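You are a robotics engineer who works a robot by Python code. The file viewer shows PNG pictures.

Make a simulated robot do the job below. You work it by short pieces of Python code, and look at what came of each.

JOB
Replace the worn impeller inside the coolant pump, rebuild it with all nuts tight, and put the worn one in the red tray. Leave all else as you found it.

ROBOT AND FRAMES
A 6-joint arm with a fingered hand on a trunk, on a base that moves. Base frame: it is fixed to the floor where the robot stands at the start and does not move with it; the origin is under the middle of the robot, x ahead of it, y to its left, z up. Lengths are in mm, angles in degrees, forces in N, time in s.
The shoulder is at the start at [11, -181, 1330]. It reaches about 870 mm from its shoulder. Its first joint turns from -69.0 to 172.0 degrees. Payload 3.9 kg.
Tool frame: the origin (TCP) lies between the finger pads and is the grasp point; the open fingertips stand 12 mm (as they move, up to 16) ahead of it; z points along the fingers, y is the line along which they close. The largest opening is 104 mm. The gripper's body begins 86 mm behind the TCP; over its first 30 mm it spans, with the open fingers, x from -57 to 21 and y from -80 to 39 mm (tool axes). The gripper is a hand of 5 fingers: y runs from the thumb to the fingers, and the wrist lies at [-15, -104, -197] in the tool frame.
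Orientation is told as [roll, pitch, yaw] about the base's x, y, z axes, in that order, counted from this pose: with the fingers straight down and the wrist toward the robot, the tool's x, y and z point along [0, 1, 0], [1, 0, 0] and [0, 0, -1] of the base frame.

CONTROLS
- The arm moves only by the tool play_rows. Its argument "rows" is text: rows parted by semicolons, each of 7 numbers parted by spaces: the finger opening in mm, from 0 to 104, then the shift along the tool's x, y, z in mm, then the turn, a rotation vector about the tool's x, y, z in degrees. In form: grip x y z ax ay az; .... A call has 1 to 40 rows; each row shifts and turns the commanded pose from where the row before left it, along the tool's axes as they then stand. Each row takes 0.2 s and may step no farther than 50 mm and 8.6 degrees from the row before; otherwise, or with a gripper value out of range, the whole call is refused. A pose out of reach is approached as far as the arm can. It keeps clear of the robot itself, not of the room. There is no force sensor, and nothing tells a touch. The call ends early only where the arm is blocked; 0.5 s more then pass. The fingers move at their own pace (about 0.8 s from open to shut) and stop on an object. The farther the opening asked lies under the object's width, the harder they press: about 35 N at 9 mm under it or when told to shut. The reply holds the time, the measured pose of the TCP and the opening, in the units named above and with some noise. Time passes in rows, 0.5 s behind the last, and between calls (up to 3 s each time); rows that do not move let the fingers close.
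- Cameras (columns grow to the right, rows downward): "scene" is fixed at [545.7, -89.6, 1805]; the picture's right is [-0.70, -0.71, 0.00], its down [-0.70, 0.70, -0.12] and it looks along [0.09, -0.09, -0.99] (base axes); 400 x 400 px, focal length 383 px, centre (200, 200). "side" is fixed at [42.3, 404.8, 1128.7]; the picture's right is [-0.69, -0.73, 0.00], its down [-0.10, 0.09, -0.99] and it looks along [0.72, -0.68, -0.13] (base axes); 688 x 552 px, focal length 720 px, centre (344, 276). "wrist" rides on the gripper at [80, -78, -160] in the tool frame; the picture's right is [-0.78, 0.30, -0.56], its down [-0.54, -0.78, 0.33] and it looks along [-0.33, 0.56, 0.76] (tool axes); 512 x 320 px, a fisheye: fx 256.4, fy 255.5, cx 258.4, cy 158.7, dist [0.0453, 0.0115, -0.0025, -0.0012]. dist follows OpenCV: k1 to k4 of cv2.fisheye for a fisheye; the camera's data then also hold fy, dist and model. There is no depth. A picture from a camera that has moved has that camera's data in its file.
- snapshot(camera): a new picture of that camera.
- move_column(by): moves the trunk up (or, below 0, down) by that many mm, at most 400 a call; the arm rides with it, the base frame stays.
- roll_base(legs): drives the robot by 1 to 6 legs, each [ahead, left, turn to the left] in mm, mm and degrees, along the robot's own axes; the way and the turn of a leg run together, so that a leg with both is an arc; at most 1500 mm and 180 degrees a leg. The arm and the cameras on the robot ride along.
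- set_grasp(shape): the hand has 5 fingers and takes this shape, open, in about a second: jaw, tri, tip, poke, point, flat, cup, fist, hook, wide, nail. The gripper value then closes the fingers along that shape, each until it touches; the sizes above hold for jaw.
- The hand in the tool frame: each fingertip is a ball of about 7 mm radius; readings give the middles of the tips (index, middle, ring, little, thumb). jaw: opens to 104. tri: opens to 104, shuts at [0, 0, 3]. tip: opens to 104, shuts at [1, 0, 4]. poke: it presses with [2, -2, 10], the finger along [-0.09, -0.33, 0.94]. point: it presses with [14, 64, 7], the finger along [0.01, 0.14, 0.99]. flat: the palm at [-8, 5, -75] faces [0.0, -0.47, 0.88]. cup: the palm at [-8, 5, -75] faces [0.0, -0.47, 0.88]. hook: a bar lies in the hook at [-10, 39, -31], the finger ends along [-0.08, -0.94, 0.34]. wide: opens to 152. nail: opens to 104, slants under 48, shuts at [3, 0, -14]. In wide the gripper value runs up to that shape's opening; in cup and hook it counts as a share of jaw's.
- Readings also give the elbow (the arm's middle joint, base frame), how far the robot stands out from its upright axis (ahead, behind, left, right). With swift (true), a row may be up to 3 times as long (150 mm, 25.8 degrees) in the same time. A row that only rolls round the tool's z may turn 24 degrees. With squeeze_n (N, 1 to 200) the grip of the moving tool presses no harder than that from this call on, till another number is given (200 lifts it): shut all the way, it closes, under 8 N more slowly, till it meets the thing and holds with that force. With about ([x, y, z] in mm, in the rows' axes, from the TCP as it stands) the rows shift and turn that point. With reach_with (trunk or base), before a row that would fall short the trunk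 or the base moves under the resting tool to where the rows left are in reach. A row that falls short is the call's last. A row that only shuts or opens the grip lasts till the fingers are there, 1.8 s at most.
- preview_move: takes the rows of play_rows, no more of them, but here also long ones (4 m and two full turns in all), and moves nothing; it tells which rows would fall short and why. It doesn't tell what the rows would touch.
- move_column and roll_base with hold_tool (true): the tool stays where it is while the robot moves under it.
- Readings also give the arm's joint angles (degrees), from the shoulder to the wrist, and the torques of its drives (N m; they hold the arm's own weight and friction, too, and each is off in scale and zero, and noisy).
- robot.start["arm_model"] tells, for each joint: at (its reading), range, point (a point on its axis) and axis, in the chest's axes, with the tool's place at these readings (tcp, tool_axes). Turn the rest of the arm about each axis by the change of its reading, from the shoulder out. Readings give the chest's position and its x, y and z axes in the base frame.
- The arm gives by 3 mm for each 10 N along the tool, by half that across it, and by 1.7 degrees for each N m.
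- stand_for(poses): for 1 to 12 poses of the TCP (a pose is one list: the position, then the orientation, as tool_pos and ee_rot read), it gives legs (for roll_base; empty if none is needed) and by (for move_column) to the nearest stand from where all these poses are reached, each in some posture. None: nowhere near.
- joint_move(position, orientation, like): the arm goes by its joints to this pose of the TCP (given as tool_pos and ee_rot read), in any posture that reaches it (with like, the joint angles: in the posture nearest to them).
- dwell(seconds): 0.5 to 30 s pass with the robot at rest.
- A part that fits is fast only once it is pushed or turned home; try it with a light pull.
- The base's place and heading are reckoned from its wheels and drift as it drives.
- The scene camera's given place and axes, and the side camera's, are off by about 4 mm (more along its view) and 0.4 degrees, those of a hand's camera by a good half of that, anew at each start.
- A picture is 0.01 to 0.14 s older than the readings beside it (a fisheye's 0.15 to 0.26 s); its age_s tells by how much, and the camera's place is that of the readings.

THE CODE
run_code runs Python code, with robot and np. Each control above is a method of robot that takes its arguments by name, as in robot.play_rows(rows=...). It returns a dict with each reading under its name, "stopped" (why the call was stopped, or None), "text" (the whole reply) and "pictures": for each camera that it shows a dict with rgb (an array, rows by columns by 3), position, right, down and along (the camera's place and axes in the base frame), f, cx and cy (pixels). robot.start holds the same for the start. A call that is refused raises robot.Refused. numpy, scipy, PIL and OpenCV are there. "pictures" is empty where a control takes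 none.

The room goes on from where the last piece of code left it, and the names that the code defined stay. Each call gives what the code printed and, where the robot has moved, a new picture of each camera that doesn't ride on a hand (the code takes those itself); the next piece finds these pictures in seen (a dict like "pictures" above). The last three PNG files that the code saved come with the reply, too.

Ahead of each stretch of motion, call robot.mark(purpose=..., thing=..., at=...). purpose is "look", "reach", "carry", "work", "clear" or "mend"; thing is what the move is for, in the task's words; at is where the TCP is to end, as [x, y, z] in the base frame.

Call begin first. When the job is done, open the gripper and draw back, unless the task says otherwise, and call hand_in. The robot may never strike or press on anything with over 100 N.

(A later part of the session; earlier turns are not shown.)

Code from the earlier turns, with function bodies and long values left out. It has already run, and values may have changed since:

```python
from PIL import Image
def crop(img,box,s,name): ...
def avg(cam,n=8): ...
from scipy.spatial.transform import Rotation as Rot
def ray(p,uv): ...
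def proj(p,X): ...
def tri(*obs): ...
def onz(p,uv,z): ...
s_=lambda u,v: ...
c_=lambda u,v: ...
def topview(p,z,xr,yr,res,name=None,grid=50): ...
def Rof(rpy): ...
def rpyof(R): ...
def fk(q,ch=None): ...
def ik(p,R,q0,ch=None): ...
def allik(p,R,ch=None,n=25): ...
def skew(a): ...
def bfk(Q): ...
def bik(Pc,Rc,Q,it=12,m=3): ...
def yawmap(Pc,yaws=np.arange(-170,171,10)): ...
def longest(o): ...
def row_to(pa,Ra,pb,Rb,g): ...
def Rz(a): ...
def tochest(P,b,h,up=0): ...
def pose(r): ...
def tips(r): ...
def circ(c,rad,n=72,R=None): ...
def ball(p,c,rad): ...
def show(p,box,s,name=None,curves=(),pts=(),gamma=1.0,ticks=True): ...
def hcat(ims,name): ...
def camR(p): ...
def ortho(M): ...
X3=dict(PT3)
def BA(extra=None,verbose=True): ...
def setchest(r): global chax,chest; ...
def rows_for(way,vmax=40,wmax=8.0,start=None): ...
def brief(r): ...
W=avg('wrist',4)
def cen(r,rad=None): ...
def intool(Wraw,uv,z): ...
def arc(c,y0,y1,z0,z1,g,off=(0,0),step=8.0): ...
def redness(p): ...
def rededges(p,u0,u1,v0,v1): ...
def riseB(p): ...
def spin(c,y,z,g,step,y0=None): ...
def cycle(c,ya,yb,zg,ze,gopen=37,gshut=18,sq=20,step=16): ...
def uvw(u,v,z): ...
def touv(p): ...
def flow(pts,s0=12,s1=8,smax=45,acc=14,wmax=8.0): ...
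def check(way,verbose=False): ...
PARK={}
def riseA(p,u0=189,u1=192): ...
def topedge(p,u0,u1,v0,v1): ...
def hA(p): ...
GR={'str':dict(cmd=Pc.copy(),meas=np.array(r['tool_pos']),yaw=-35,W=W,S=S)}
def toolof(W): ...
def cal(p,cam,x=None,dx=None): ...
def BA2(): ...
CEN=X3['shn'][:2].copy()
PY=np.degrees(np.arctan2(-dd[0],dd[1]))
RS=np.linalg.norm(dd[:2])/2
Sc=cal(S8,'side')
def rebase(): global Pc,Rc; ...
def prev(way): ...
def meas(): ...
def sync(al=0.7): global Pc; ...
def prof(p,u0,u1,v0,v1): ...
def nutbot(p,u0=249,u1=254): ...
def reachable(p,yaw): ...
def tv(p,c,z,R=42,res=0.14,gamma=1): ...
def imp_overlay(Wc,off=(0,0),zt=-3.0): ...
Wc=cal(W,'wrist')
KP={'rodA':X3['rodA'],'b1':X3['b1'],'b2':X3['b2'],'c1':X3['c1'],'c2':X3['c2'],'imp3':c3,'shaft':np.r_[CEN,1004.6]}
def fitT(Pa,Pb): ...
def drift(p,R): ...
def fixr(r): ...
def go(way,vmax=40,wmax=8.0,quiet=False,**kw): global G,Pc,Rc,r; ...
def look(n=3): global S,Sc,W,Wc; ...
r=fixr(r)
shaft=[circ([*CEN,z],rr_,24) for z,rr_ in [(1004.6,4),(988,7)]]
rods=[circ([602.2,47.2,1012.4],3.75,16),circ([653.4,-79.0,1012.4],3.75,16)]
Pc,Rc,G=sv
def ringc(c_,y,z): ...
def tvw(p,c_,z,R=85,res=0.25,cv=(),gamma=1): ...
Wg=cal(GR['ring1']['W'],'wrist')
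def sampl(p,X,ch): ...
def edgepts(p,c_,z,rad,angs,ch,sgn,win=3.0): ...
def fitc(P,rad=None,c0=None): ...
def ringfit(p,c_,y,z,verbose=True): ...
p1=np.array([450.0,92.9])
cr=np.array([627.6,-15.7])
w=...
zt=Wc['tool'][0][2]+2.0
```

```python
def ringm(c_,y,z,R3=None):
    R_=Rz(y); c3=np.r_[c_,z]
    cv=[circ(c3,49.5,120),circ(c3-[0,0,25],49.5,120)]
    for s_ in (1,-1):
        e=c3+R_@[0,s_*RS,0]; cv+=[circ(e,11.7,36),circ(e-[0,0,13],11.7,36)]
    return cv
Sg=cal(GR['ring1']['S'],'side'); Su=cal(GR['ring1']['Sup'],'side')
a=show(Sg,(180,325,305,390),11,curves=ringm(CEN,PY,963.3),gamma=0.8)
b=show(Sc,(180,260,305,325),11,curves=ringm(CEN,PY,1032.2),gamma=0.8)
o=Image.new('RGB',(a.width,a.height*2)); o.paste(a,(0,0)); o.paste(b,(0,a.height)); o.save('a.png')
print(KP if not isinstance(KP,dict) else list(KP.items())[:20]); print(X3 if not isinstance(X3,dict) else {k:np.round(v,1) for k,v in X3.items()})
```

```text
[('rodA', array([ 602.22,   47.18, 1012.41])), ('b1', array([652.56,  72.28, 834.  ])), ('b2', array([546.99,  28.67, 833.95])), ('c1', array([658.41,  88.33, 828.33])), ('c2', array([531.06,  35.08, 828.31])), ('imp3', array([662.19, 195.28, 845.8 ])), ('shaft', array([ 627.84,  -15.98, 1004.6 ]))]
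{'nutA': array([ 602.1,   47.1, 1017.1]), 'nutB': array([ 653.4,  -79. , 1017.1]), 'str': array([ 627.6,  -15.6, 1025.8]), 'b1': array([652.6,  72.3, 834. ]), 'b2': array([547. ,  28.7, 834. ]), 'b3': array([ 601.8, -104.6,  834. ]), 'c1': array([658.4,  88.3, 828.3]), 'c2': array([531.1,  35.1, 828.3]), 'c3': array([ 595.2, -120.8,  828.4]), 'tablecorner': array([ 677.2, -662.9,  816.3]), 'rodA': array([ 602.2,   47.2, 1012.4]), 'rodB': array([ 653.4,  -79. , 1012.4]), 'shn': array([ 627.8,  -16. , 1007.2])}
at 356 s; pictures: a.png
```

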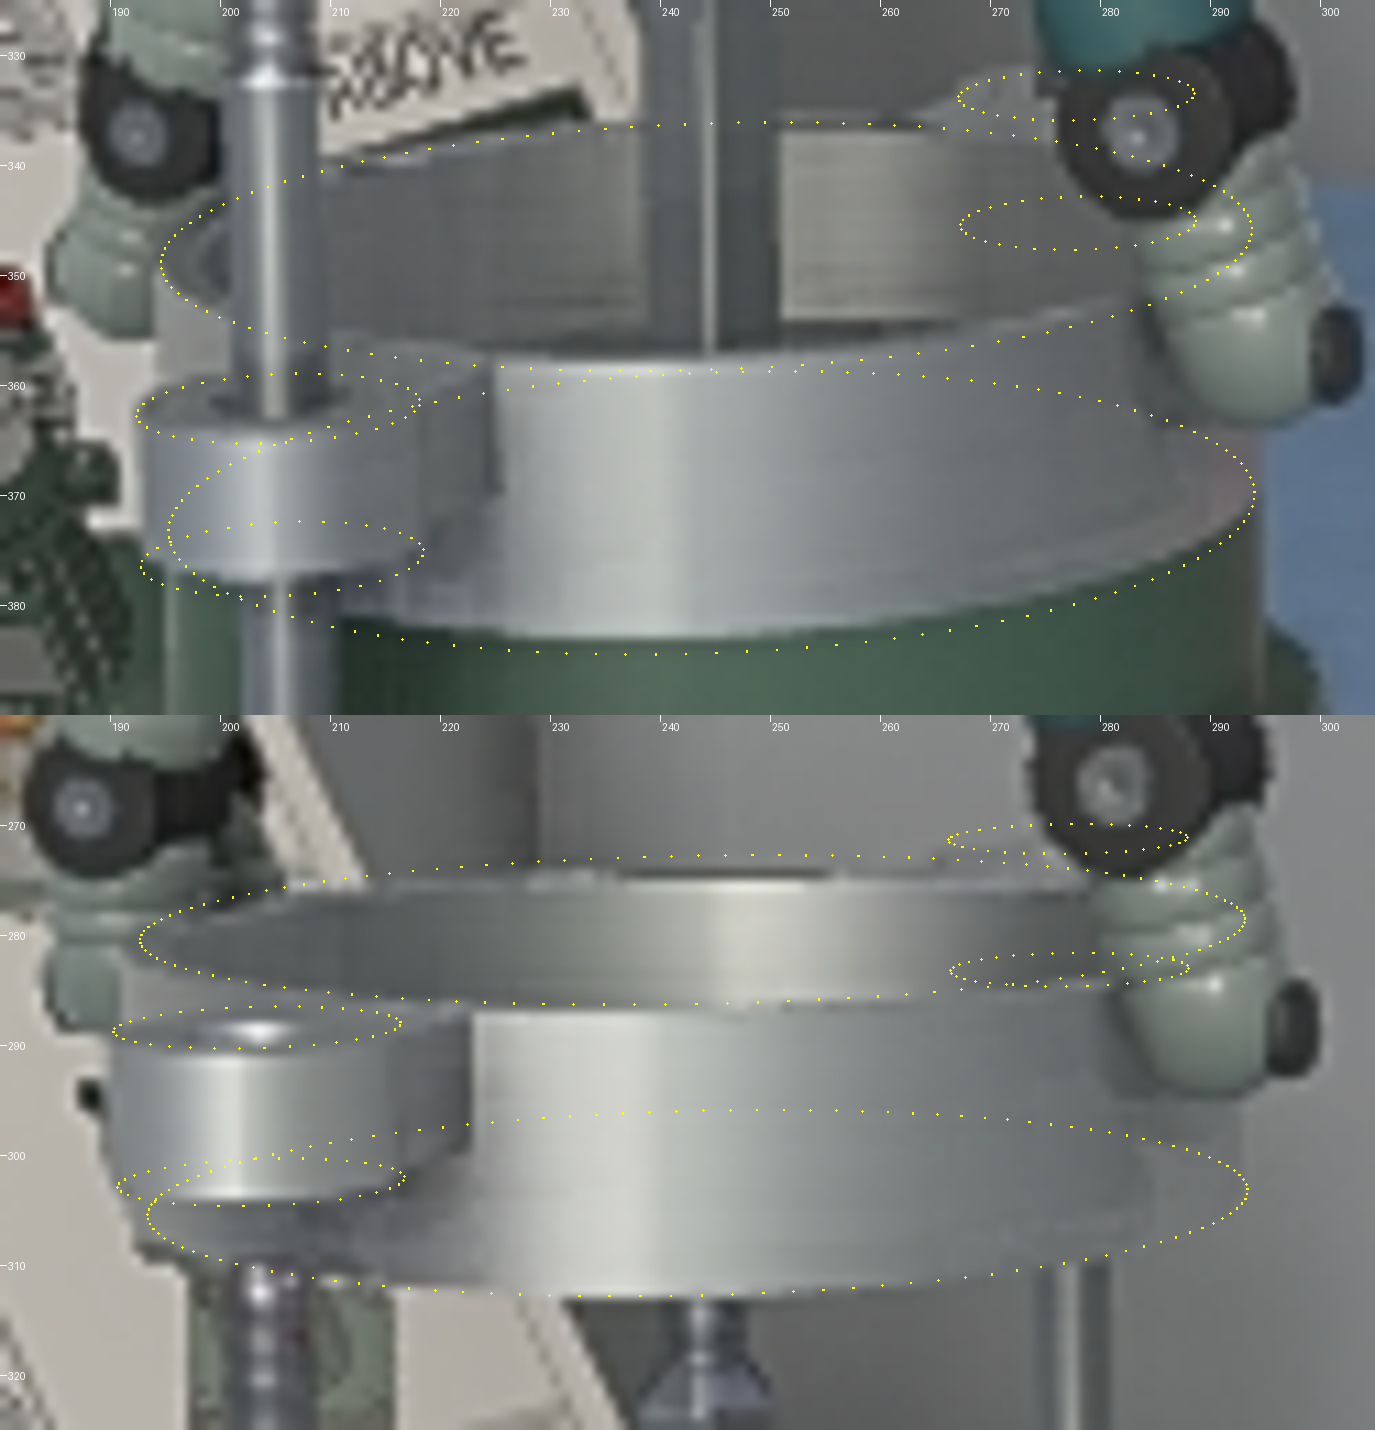

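```python
cr=np.array([626.7,-16.3])
w=[([*cr,1026],22.4,88,1),([*cr,1014],22.4,88,3),([*cr,1014],22.4,88,1)]
go(w,squeeze_n=20)
look(4); print(Wc['tool'][0], rpyof(Wc['tool'][1]), meas()[0])
zt=Wc['tool'][0][2]+2.0
o3=ringfit(Wc,CEN,22,zt)
a=show(Sc,(180,270,305,345),8,curves=ringm(CEN,PY,zt)+rods,gamma=0.8)
b=show(Wc,(150,120,330,300),3.3,curves=rods+shaft); hcat([a,b],'a.png')
```

```text
t 357.6 pos [625.47, -16.04, 1016.0] err [-1.2  0.3  2. ] rot [-0.2, 0.1, 22.32] cmd [ 0.   0.  22.4] w 93.3 stop None
   tips [[8.2, 53.3, 3.8], [-9.5, 53.5, 2.9], [-0.4, -55.2, 2.6]] q [23.6, 16.3, 0.0, 104.3, 12.8, -90.5, 7.5] tq [13.08, 5.5, 0.45, 6.6, -0.79, 0.9, 0.03]
[ 626.21  -16.55 1015.59] [-0.18  0.1  22.22] [ 625.88  -16.65 1015.71]
ring [625.91 -17.85] 0.08 ear [600.47  44.75] 0.02 dist 67.57 yaw 22.11 | tool [-1.09 -0.78 -2.  ] [66.47 -0.65 -2.21] free r [626.  -18.1  49.7] [600.4  44.6  11.8]
at 358 s; pictures: scene, side, a.png
```

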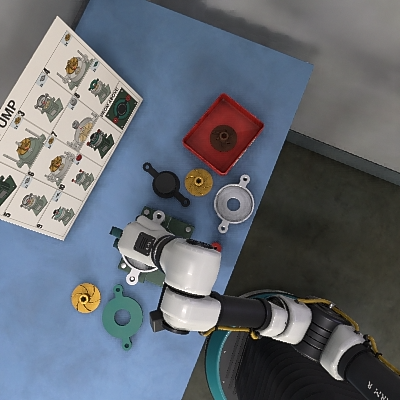

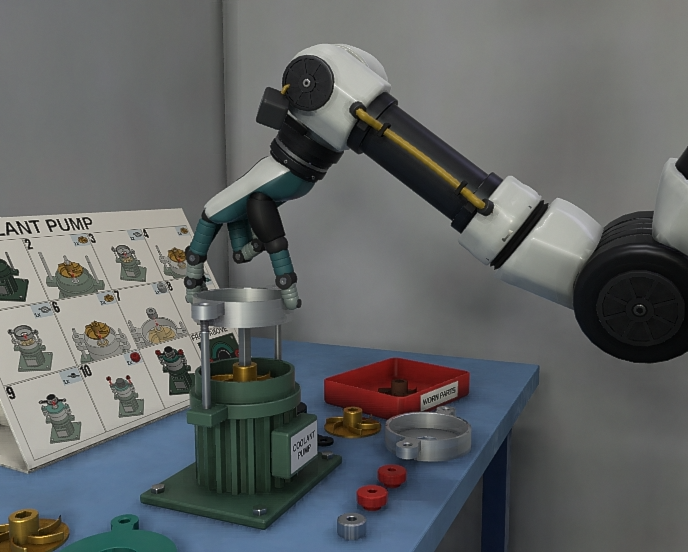

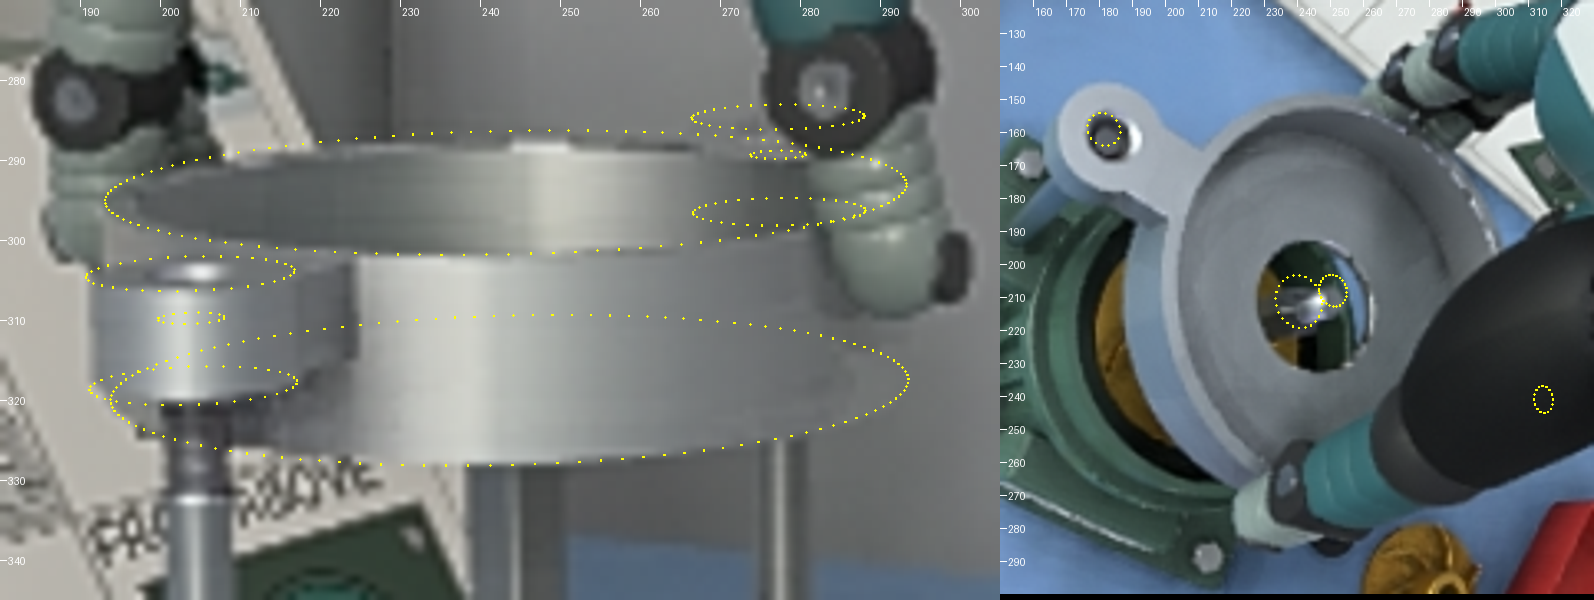

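```python
cr=np.array([626.9,-16.2])
w=[([*cr,1005],22.4,88,1),([*cr,970],22.4,88,3),([*cr,963],22.4,88,1),([*cr,958.6],22.4,88,1),([*cr,958.6],22.4,88,1)]
go(w,squeeze_n=20)
look(4); print(Wc['tool'][0], rpyof(Wc['tool'][1]), meas()[0])
o3=ringfit(Wc,CEN,22,963.3)
a=show(Sg,(180,325,305,390),10,curves=ringm(CEN,PY,963.3),gamma=0.8)
b=show(Sc,(180,325,305,390),10,curves=ringm(CEN,PY,963.3),gamma=0.8)
def vcat(ims,name):
    o=Image.new('RGB',(max(i.width for i in ims),sum(i.height for i in ims))); y=0
    for i in ims: o.paste(i,(0,y)); y+=i.height
    o.save(name)
vcat([a,b],'a.png')
```

```text
t 359.1 pos [626.18, -15.55, 962.6] err [-0.7  0.6  4. ] rot [-0.2, 0.1, 22.32] cmd [ 0.   0.  22.4] w 93.3 stop None
   tips [[8.2, 53.3, 3.8], [-9.5, 53.5, 2.9], [-0.4, -55.2, 2.6]] q [19.6, 15.1, 0.0, 99.4, 11.4, -81.8, 6.5] tq [10.9, 4.24, 0.45, 4.44, -0.62, 0.38, -0.07]
[626.65 -15.57 962.74] [-0.21  0.09 22.31] [626.65 -15.57 962.74]
ring [626.85 -16.27] 0.15 ear [601.45  46.49] 0.19 dist 67.71 yaw 22.04 | tool [-0.73 -0.09 -0.56] [66.97  0.23 -0.81] free r [627.2 -17.1  50.2] [601.4  46.   12.1]
at 359 s; pictures: scene, side, a.png
```

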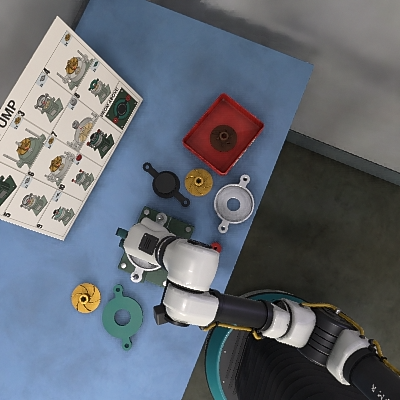

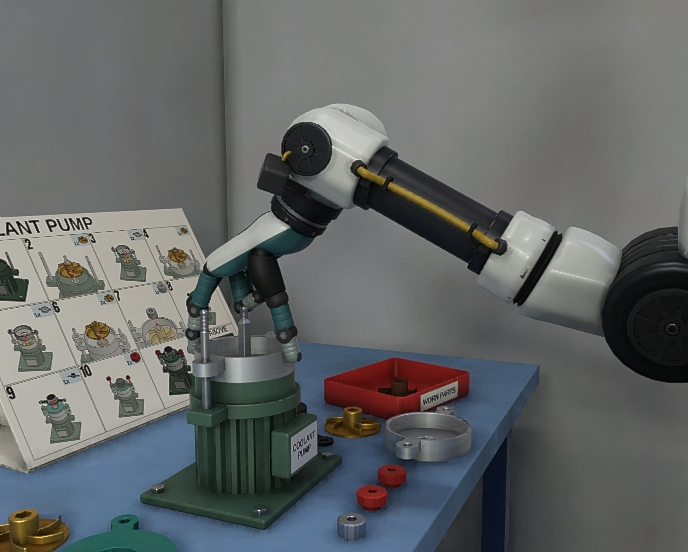

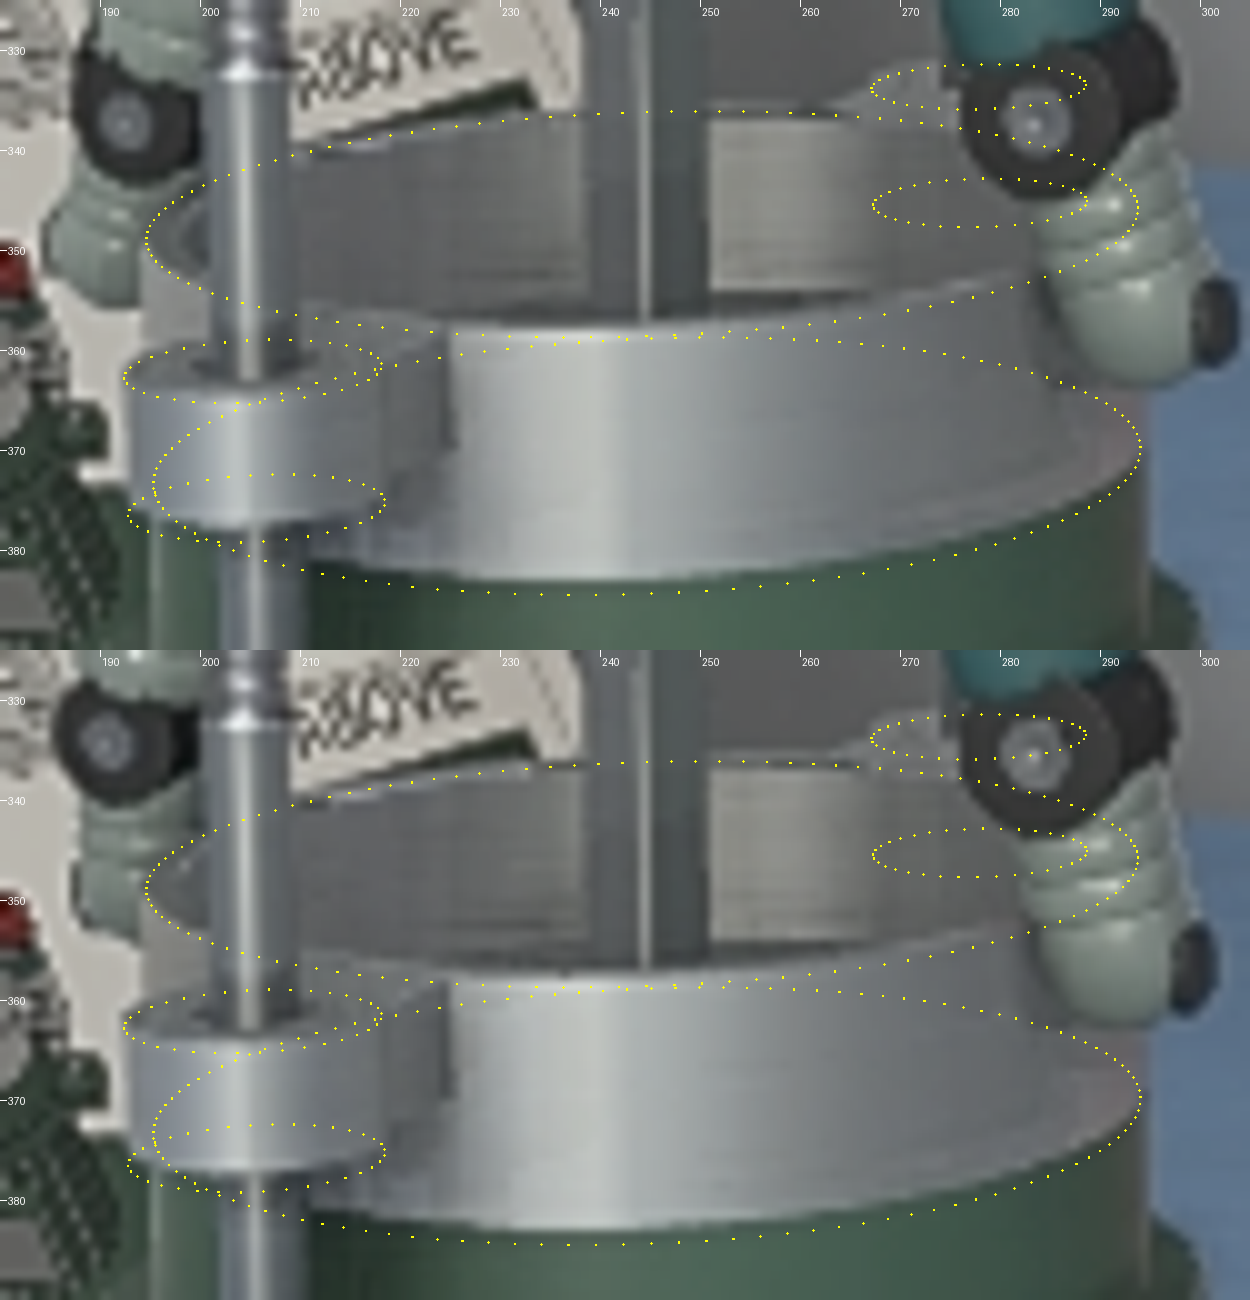

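```python
robot.mark(purpose='clear',thing='lower stage ring',at=[627,-16,1028])
w1=[(Pc.copy(),22.4,104,1),([*cr,970],22.4,104,1),([*cr,1000],22.4,104,1),([*cr,1026],22.4,98,1)]
go(w1)
robot.mark(purpose='reach',thing='middle impeller',at=[668.5,-209,843])
c2=np.array([668.7,-209.5])
w2=flow([([632,-40,1040],23,84),([646,-110,1038],26,62),([660,-175,990],29,44),([667.5,-205,920],30,36),([*c2,880],30,35),([*c2,862],30,35)],s0=20,s1=7)+[([*c2,862],30,35,1)]*2
assert check(w2) and prev(w2)
go(w2)
look(4); print(Wc['tool'][0], rpyof(Wc['tool'][1]), meas()[0])
Wp=cal(PARK['imp2']['W'],'wrist')
cv=[circ([*c2,845.8],11.8,36)]
hcat([tvw(Wp,c2,845.8,R=45,res=0.14,cv=cv),tvw(Wc,c2,845.8,R=45,res=0.14,cv=cv)],'a.png')
Sr=cal(GR['imp1']['S'],'side')
vcat([show(Sg,(180,325,305,390),10,curves=ringm(CEN,PY,963.3),gamma=0.8),show(Sc,(180,325,305,390),10,curves=ringm(CEN,PY,963.3),gamma=0.8)],'b.png')
```

```text
t 365.2 pos [624.77, -17.04, 1026.8] err [-2.1 -0.8  0.8] rot [-0.2, 0.0, 22.32] cmd [ 0.   0.  22.4] w 98.1 stop None
   tips [[9.2, 57.0, 4.0], [-8.9, 55.9, 3.9], [0.0, -57.6, 2.2]] q [24.4, 16.8, 0.0, 105.4, 13.3, -92.4, 7.9] tq [13.1, 5.14, -0.09, 5.16, -0.68, 0.62, 0.06]
check rows 11 err 0.0 sv 64 qmin [ 11.  23.  73.  20. -92. -17.] qmax [ 24.  50. 105.  51. -54.  10.] elbow zmin [ 293. -172. 1065.]
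preview: every row is in reach
t 367.5 pos [667.33, -211.45, 863.6] err [-1.4 -1.9  1.6] rot [-0.1, 0.2, 29.42] cmd [ 0.  0. 30.] w 32.8 stop None
   tips [[8.3, 24.3, 4.3], [-8.5, 24.9, 4.1], [-0.8, -24.7, 1.8]] q [11.8, 41.2, 0.0, 75.8, 48.5, -54.9, -14.4] tq [9.99, 11.87, 0.3, 5.57, -0.78, 0.62, 0.11]
[ 668.04 -210.57  863.67] [-0.1   0.21 29.43] [ 667.63 -211.03  863.83]
at 368 s; pictures: scene, side, a.png, b.png
```

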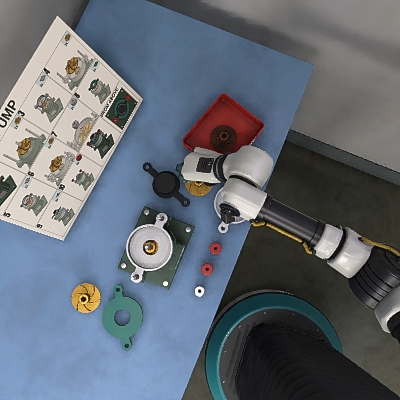

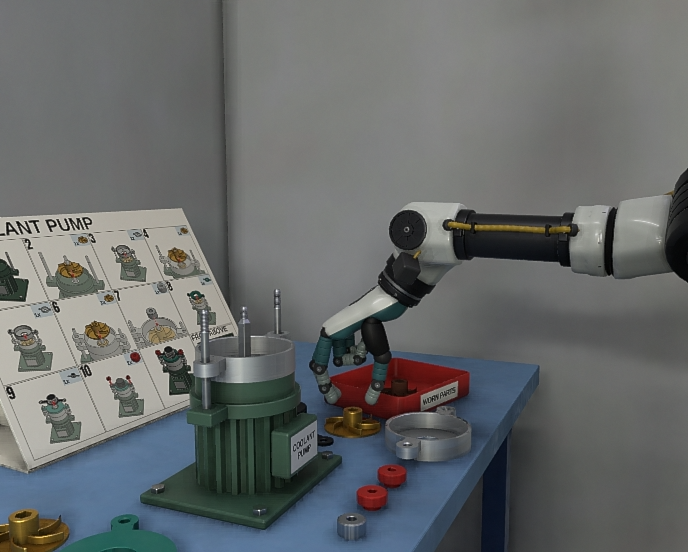

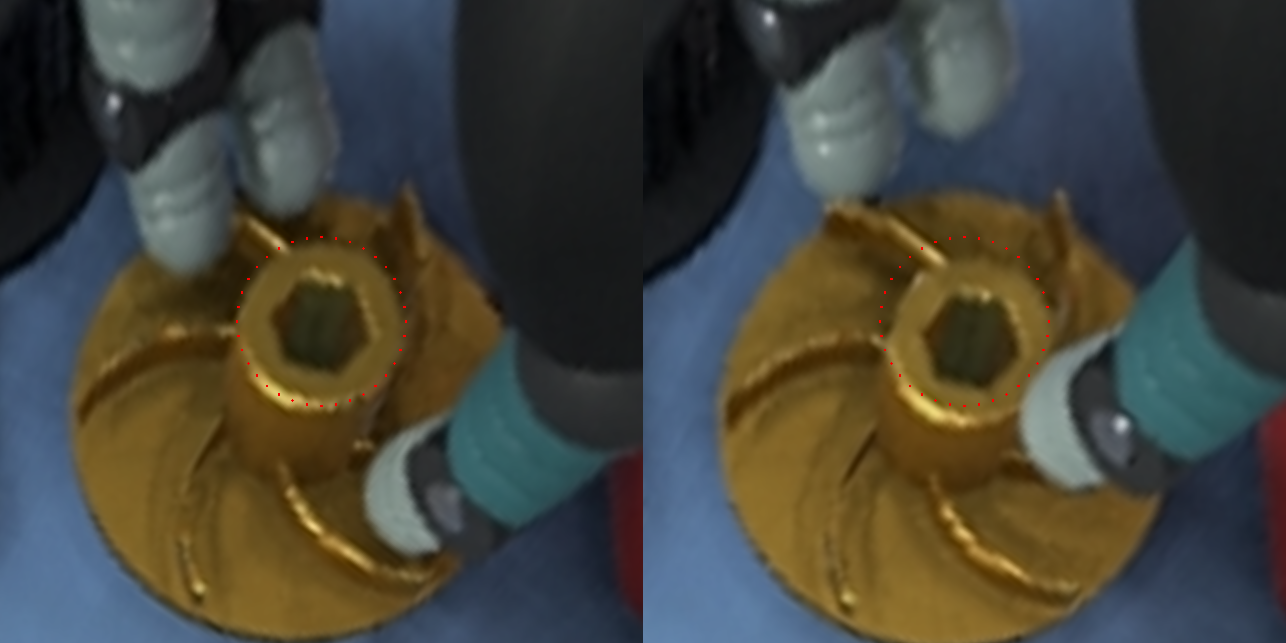

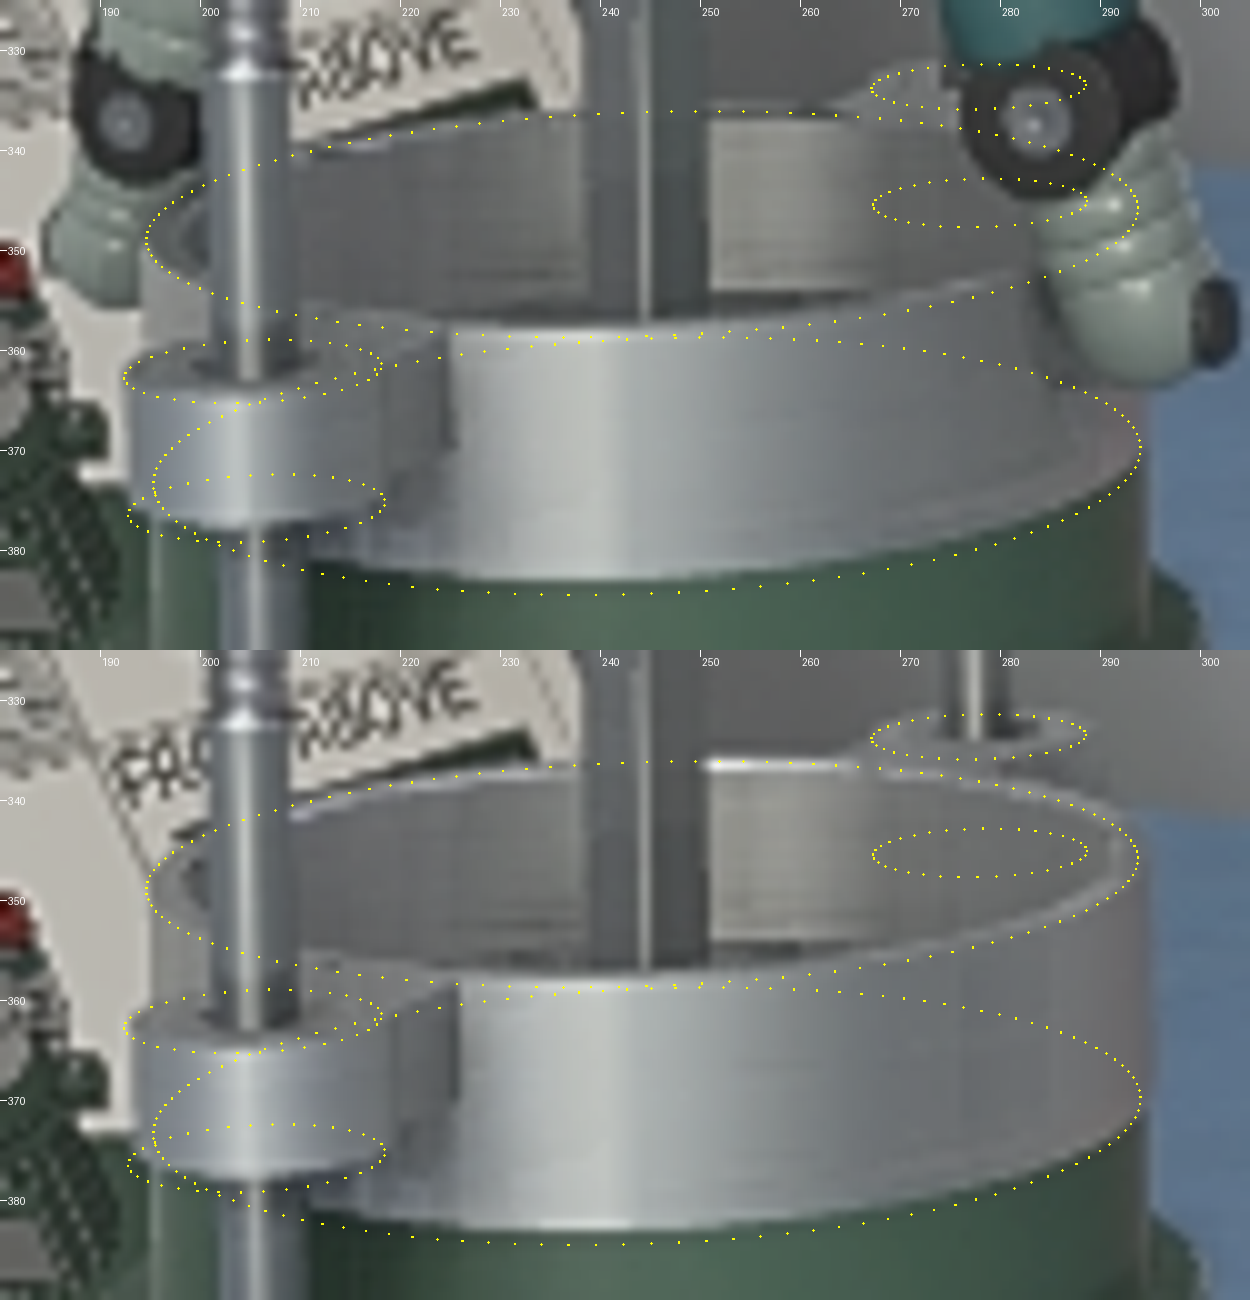

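```python
def hexpts(c_,z,ang,rc=7.3,n=6):
    C=np.array([[np.cos(np.radians(ang+60*i)),np.sin(np.radians(ang+60*i))] for i in range(7)])*rc
    P=np.concatenate([np.linspace(C[i],C[i+1],n,endpoint=False) for i in range(6)])
    return np.c_[P+np.array(c_)[:2],np.full(len(P),z)]
def hubfit(p,c_,z,ang,verbose=True):
    # hexagon outline: brighter outside than inside
    def score(x):
        return -(np.minimum(sampl(p,hexpts(x[:2],z,x[2],8.4),(1,0,0))-sampl(p,hexpts(x[:2],z,x[2],6.4),(1,0,0)),60)).mean()
    best=None
    from scipy.optimize import minimize
    for a_ in (ang-20,ang,ang+20):
        s_=minimize(score,np.r_[c_,a_],method='Nelder-Mead',options=dict(initial_simplex=np.r_[c_,a_]+np.r_[np.zeros((1,3)),np.diag([1,1,8])]))
        if best is None or s_.fun<best.fun: best=s_
    x=best.x; tp,tR=p['tool']; ct=tR.T@(np.r_[x[:2],z]-tp)
    if verbose: print('hub',x[:2].round(2),'corner',round(x[2]%60,1),'tool',ct.round(2),'rel yaw',round((x[2]-rpyof(tR)[2])%60,1),round(best.fun))
    return x
Wg2=cal(GR['imp2']['W'],'wrist'); Wu2=cal(GR['imp2']['Wup'],'wrist')
xp=hubfit(Wp,c2,845.8,20); xc=hubfit(Wc,(666.4,-210.6),845.8,20)
zu=968.7+Wu2['tool'][0][2]-Wg2['tool'][0][2]; xu=hubfit(Wu2,CEN,zu,20)
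def hv(p,x,z): return tvw(p,x[:2],z,R=22,res=0.09,cv=[hexpts(x[:2],z,x[2]),circ([*x[:2],z],11.8,36)])
hcat([hv(Wu2,xu,zu),hv(Wp,xp,845.8),hv(Wc,xc,845.8)],'a.png')
tp,tR=Wc['tool']; tips=[tp+tR@np.array(t) for t in np.array(r['fingertips'])[[0,1,4]]]
show(Sc,(305,360,400,445),9,'b.png',curves=[ball(Sc,t,7) for t in tips]+[circ([*xc[:2],845.8],11.8,36),circ([*xc[:2],823.5],36,72)],gamma=0.8)
```

```text
hub [ 668.06 -209.24] corner 18.8 tool [ 2.82 -1.25 -1.82] rel yaw 49.2 -52
hub [ 665.78 -210.36] corner 17.4 tool [ 1.32 -1.8  17.87] rel yaw 48.0 -58
hub [627.61 -13.65] corner 18.4 tool [ 1.65  0.26 -1.96] rel yaw 48.7 -49
at 368 s; pictures: a.png, b.png
```

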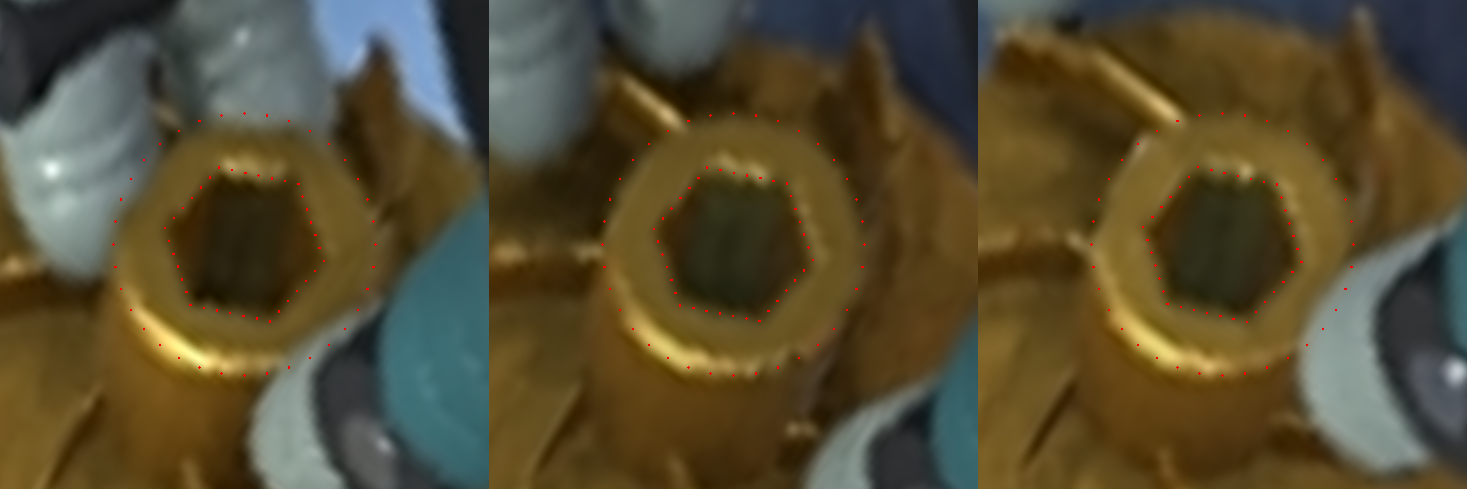

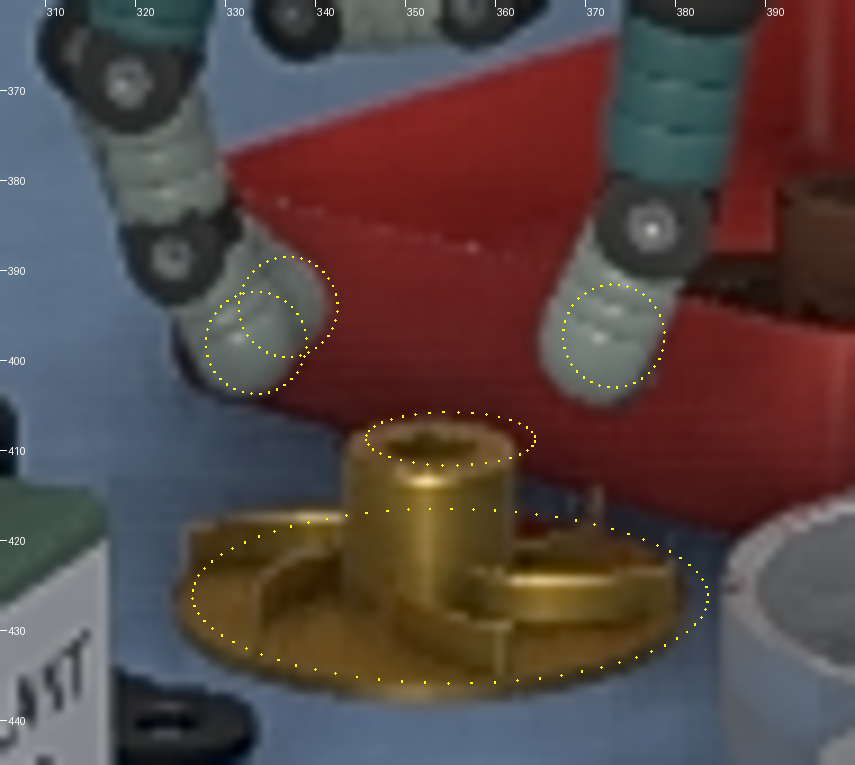

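```python
c2=np.array([667.3,-209.5])
w=[([*c2,852],30,35,1),([*c2,841.3],30,35,1),([*c2,841.3],30,35,1)]
go(w)
look(4); print(Wc['tool'][0], rpyof(Wc['tool'][1]), meas()[0])
xc=hubfit(Wc,(666.4,-210.6),845.8,20)
tp,tR=Wc['tool']; tips=[tp+tR@np.array(t) for t in np.array(r['fingertips'])[[0,1,4]]]
hcat([hv(Wc,xc,845.8),show(Sc,(315,385,390,445),8,curves=[ball(Sc,t,7) for t in tips]+[circ([*xc[:2],845.8],11.8,36)],gamma=0.8)],'a.png')
```

```text
t 368.3 pos [666.73, -212.14, 843.1] err [-0.6 -2.6  1.8] rot [-0.1, 0.3, 29.42] cmd [ 0.  0. 30.] w 33.4 stop None
   tips [[9.1, 23.9, 4.3], [-8.5, 24.9, 4.1], [-0.8, -24.7, 1.8]] q [12.2, 39.5, 0.0, 72.6, 48.2, -52.8, -16.9] tq [9.85, 12.45, 0.57, 5.69, -0.65, 0.76, 0.02]
[ 666.08 -211.65  843.59] [-0.07  0.31 29.39] [ 666.08 -211.65  843.59]
hub [ 664.62 -211.52] corner 18.5 tool [ 0.83 -1.21 -2.2 ] rel yaw 49.1 -46
at 368 s; pictures: scene, side, a.png
```

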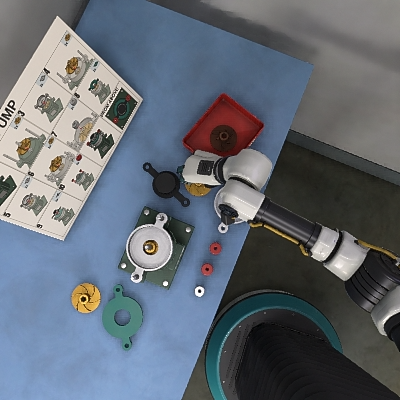

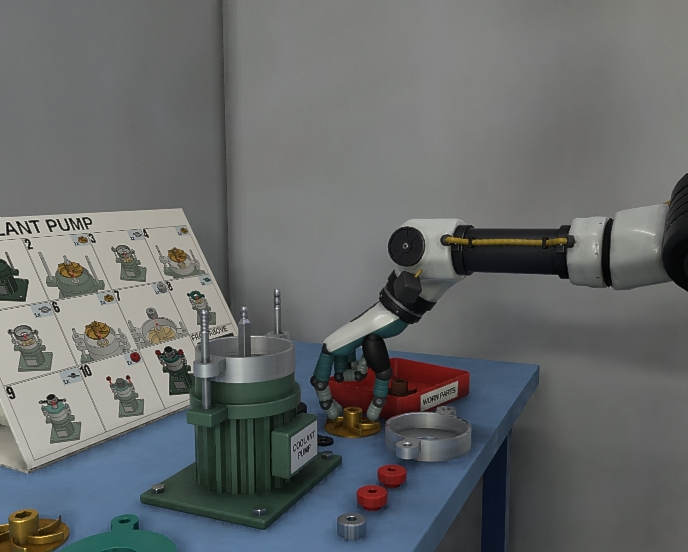

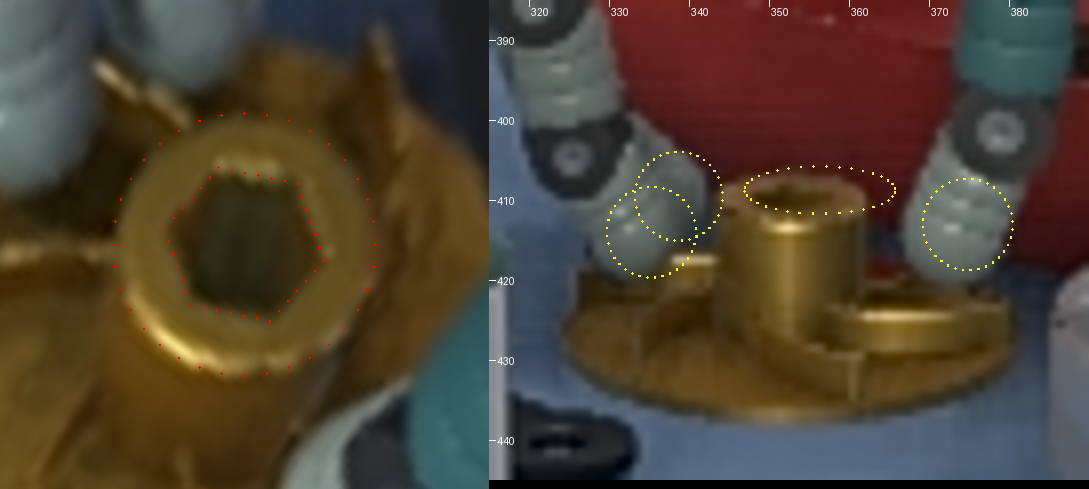

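```python
c2=c2+[-0.2,0.6]
go([([*c2,840.6],30,33,1),([*c2,840.6],30,8,1),([*c2,840.6],30,8,1)],squeeze_n=18)
robot.mark(purpose='carry',thing='middle impeller onto the pump shaft',at=[627,-16.5,967])
go([([*c2,847],30,8,1),([*c2,860],30,8,1)],squeeze_n=18)
look(4); print(Wc['tool'][0], rpyof(Wc['tool'][1]), meas()[0]); cen(r)
tp,tR=Wc['tool']; zt=tp[2]+2
xc=hubfit(Wc,tp[:2],zt,20)
tips=[tp+tR@np.array(t) for t in np.array(r['fingertips'])[[0,1,4]]]
hcat([hv(Wc,xc,zt),show(Sc,(315,370,390,445),8,curves=[ball(Sc,t,7) for t in tips]+imp_overlay(Wc,(0,0),-2),gamma=0.8)],'a.png')
```

```text
t 369.8 pos [665.03, -210.84, 841.8] err [-2.1 -1.9  1.2] rot [-0.1, 0.2, 29.32] cmd [ 0.  0. 30.] w 15.1 stop None
   tips [[8.7, 13.0, 4.3], [-8.8, 16.2, 3.2], [-0.3, -16.9, 3.7]] q [12.2, 39.3, 0.0, 72.6, 48.0, -52.8, -16.9] tq [10.96, 12.51, -0.14, 5.8, -0.69, 0.78, -0.03]
t 370.7 pos [664.53, -211.03, 861.9] err [-2.6 -2.1  1.9] rot [-0.1, 0.1, 29.72] cmd [ 0.  0. 30.] w 14.6 stop None
   tips [[9.7, 13.0, 3.5], [-7.9, 14.8, 4.4], [-0.9, -16.2, 2.2]] q [11.0, 41.2, 0.0, 76.3, 48.6, -54.6, -14.4] tq [11.73, 13.46, 0.91, 5.52, -0.74, 0.74, 0.06]
[ 664.4  -210.43  861.51] [-0.05  0.19 29.71] [ 664.4  -210.43  861.51]
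   grasp centre tool [-0.5  0.2] rad 9.4 world [ 664.9 -211.4  858.5]
hub [ 665.41 -211.77] corner 24.6 tool [-1.67  0.21 -2.  ] rel yaw 54.9 -45
at 371 s; pictures: scene, side, a.png
```

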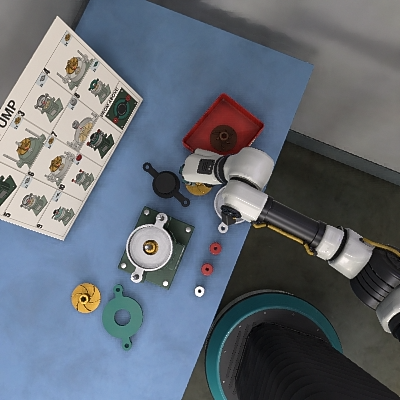

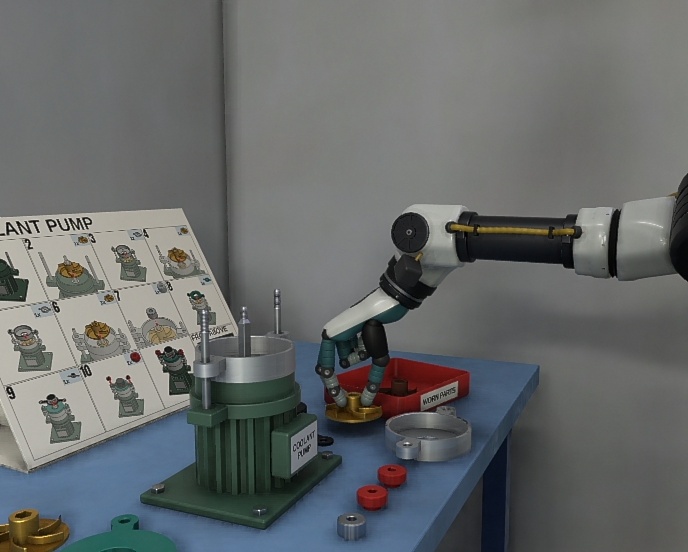

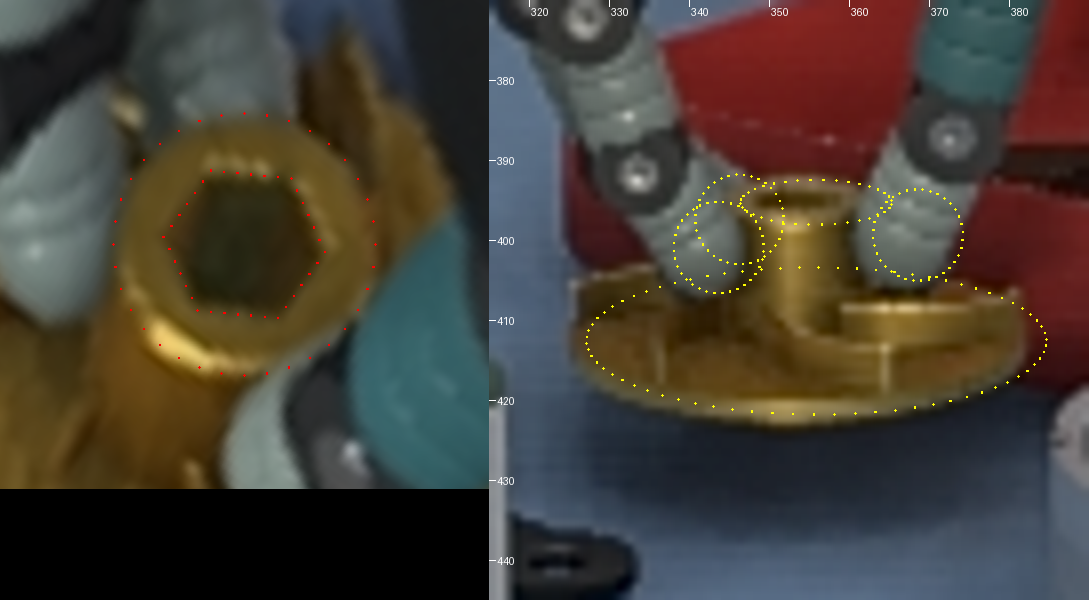

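```python
c=np.array([626.8,-15.8])
w=flow([([666.5,-206,900],30,8),([661,-180,990],29.5,8),([651,-130,1046],29,8),([634,-48,1052],28,8),([*c,1045],27.8,8),([*c,1034],27.8,8)],s0=12,s1=6,smax=36,acc=12)+[([*c,1034],27.8,8,1)]*2
assert check(w) and prev(w)
go(w,squeeze_n=18)
look(5); print(Wc['tool'][0], rpyof(Wc['tool'][1]), meas()[0]); cen(r)
tp,tR=Wc['tool']; zt=tp[2]+2
xc=hubfit(Wc,tp[:2],zt,22)
def impm(c_,zt): return [circ([*c_,zt],11.8,36),circ([*c_,zt-22.3],36,90),circ([*c_,zt-25],36,90)]
a=show(Sc,(195,255,295,340),9,curves=impm(CEN,zt)+shaft+rods,gamma=0.8)
b=show(Wc,(150,160,290,280),5,curves=shaft+rods+[circ([*CEN,963.3],50,90)],gamma=0.8)
hcat([a,b],'a.png')
```

```text
check rows 14 err 0.0 sv 61 qmin [ 10.  19.  77.  19. -93. -15.] qmax [ 26.  51. 106.  51. -56.   8.] elbow zmin [ 291. -154. 1060.]
preview: every row is in reach
t 373.8 pos [626.16, -18.25, 1035.7] err [-0.6 -2.4  1.7] rot [0.0, 0.1, 27.32] cmd [ 0.   0.  27.8] w 13.9 stop None
   tips [[8.6, 10.3, 2.6], [-9.1, 14.8, 3.5], [0.6, -13.4, 2.4]] q [25.5, 18.9, 0.0, 105.5, 18.6, -93.1, 4.5] tq [13.95, 4.56, 0.48, 7.0, -0.83, 0.8, 0.1]
[ 626.6   -17.15 1034.99] [ 0.03  0.1  27.32] [ 626.39  -17.72 1034.86]
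   grasp centre tool [-3.2  1.1] rad 8.0 world [ 628.6  -20.6 1032.9]
hub [628.96 -21.29] corner 35.4 tool [-4.77  0.19 -2.  ] rel yaw 8.1 -46
at 374 s; pictures: scene, side, a.png
```

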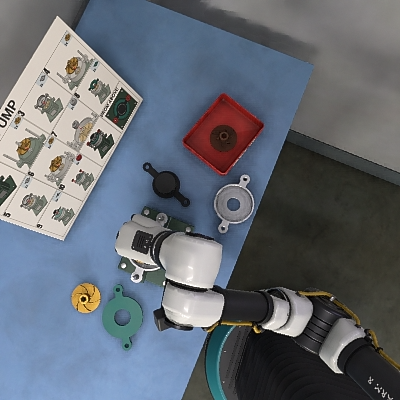

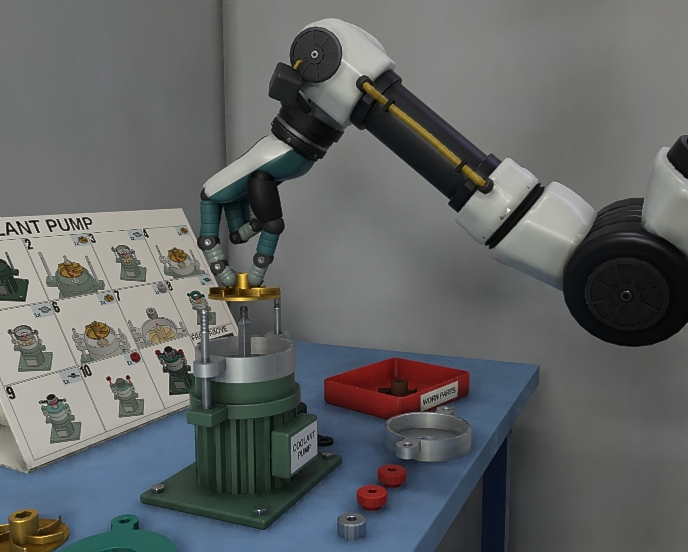

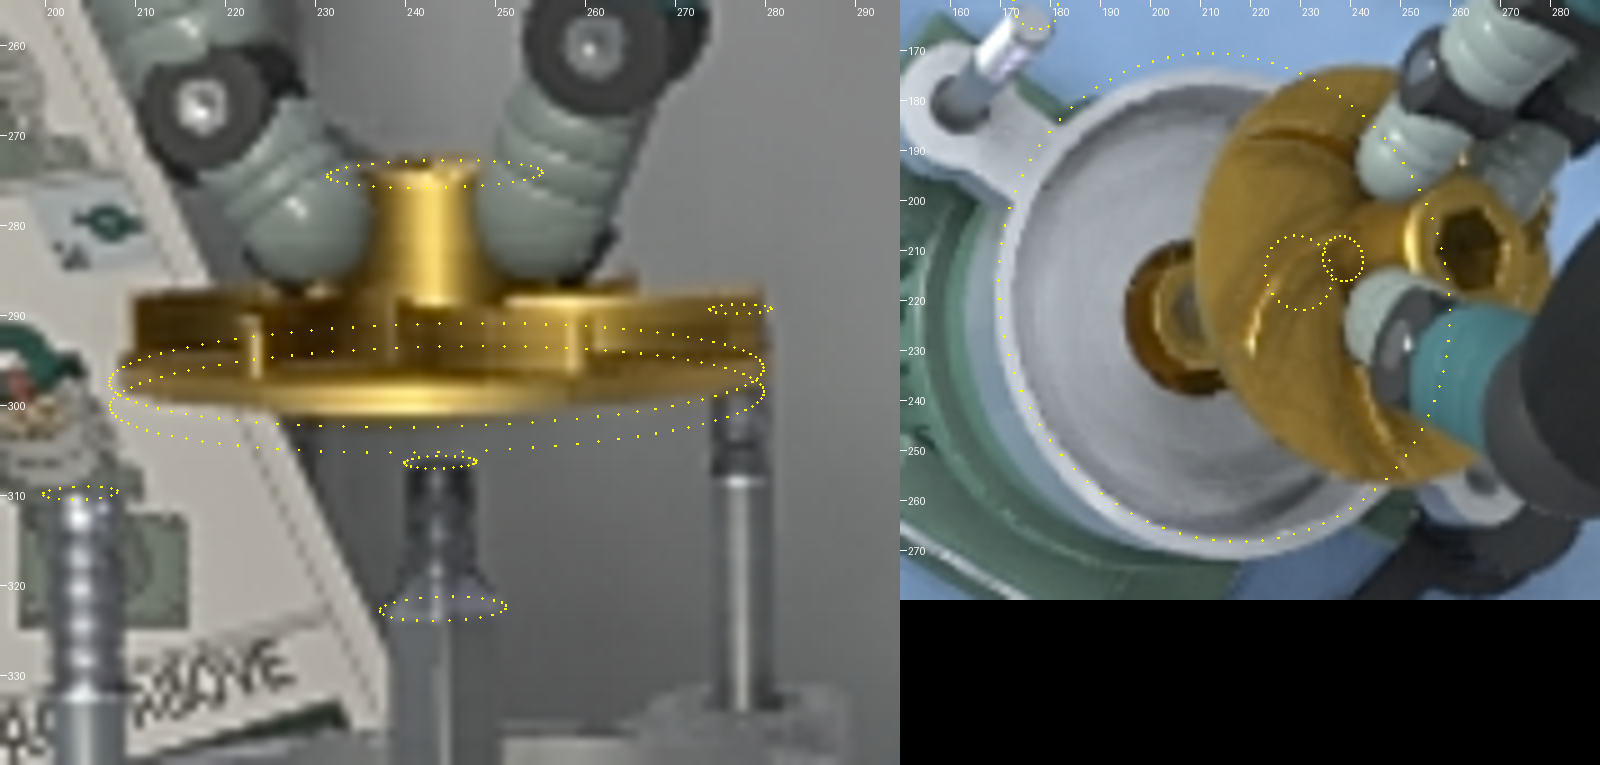

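```python
look(6); print(Wc['tool'][0], rpyof(Wc['tool'][1]))
tp,tR=Wc['tool']; zt=tp[2]+2.5
xc=hubfit(Wc,tp[:2]+[2,-4],zt,35)
# landmarks for the hand's true place
def brightc(p,uv,R=4):
    return uv
def impm3(T,R3):
    n=R3[:,2]; return [circ(T,11.8,36,R3),circ(T-22.3*n,36,90,R3),circ(T-25*n,36,90,R3)]
dxy=np.array([1.4,1.5,0])
W2=cal(W,'wrist',dx=np.r_[dxy,0,0,0])
T=np.r_[xc[:2],zt]+dxy
ax=np.array([-0.68,-0.73,0]); 
for k,tl in enumerate([4.0]):
    R3=Rot.from_rotvec(np.radians(-tl)*ax).as_matrix()
    print(R3[:,2], T-25*R3[:,2])
    a=show(Sc,(195,262,295,315),12,curves=impm3(T,R3),gamma=0.8)
    b=show(W2,(150,150,290,280),7,curves=impm3(T,R3)+rods+[circ([*CEN,963.3],50,90)],gamma=0.8)
    vcat([a,b],'a.png')
```

```text
[ 626.6   -17.15 1034.99] [ 0.03  0.1  27.32]
hub [628.6  -21.16] corner 35.3 tool [-4.48 -0.08 -2.5 ] rel yaw 8.0 -45
[ 0.05 -0.05  1.  ] [ 628.73  -18.47 1012.55]
at 374 s; pictures: a.png
```

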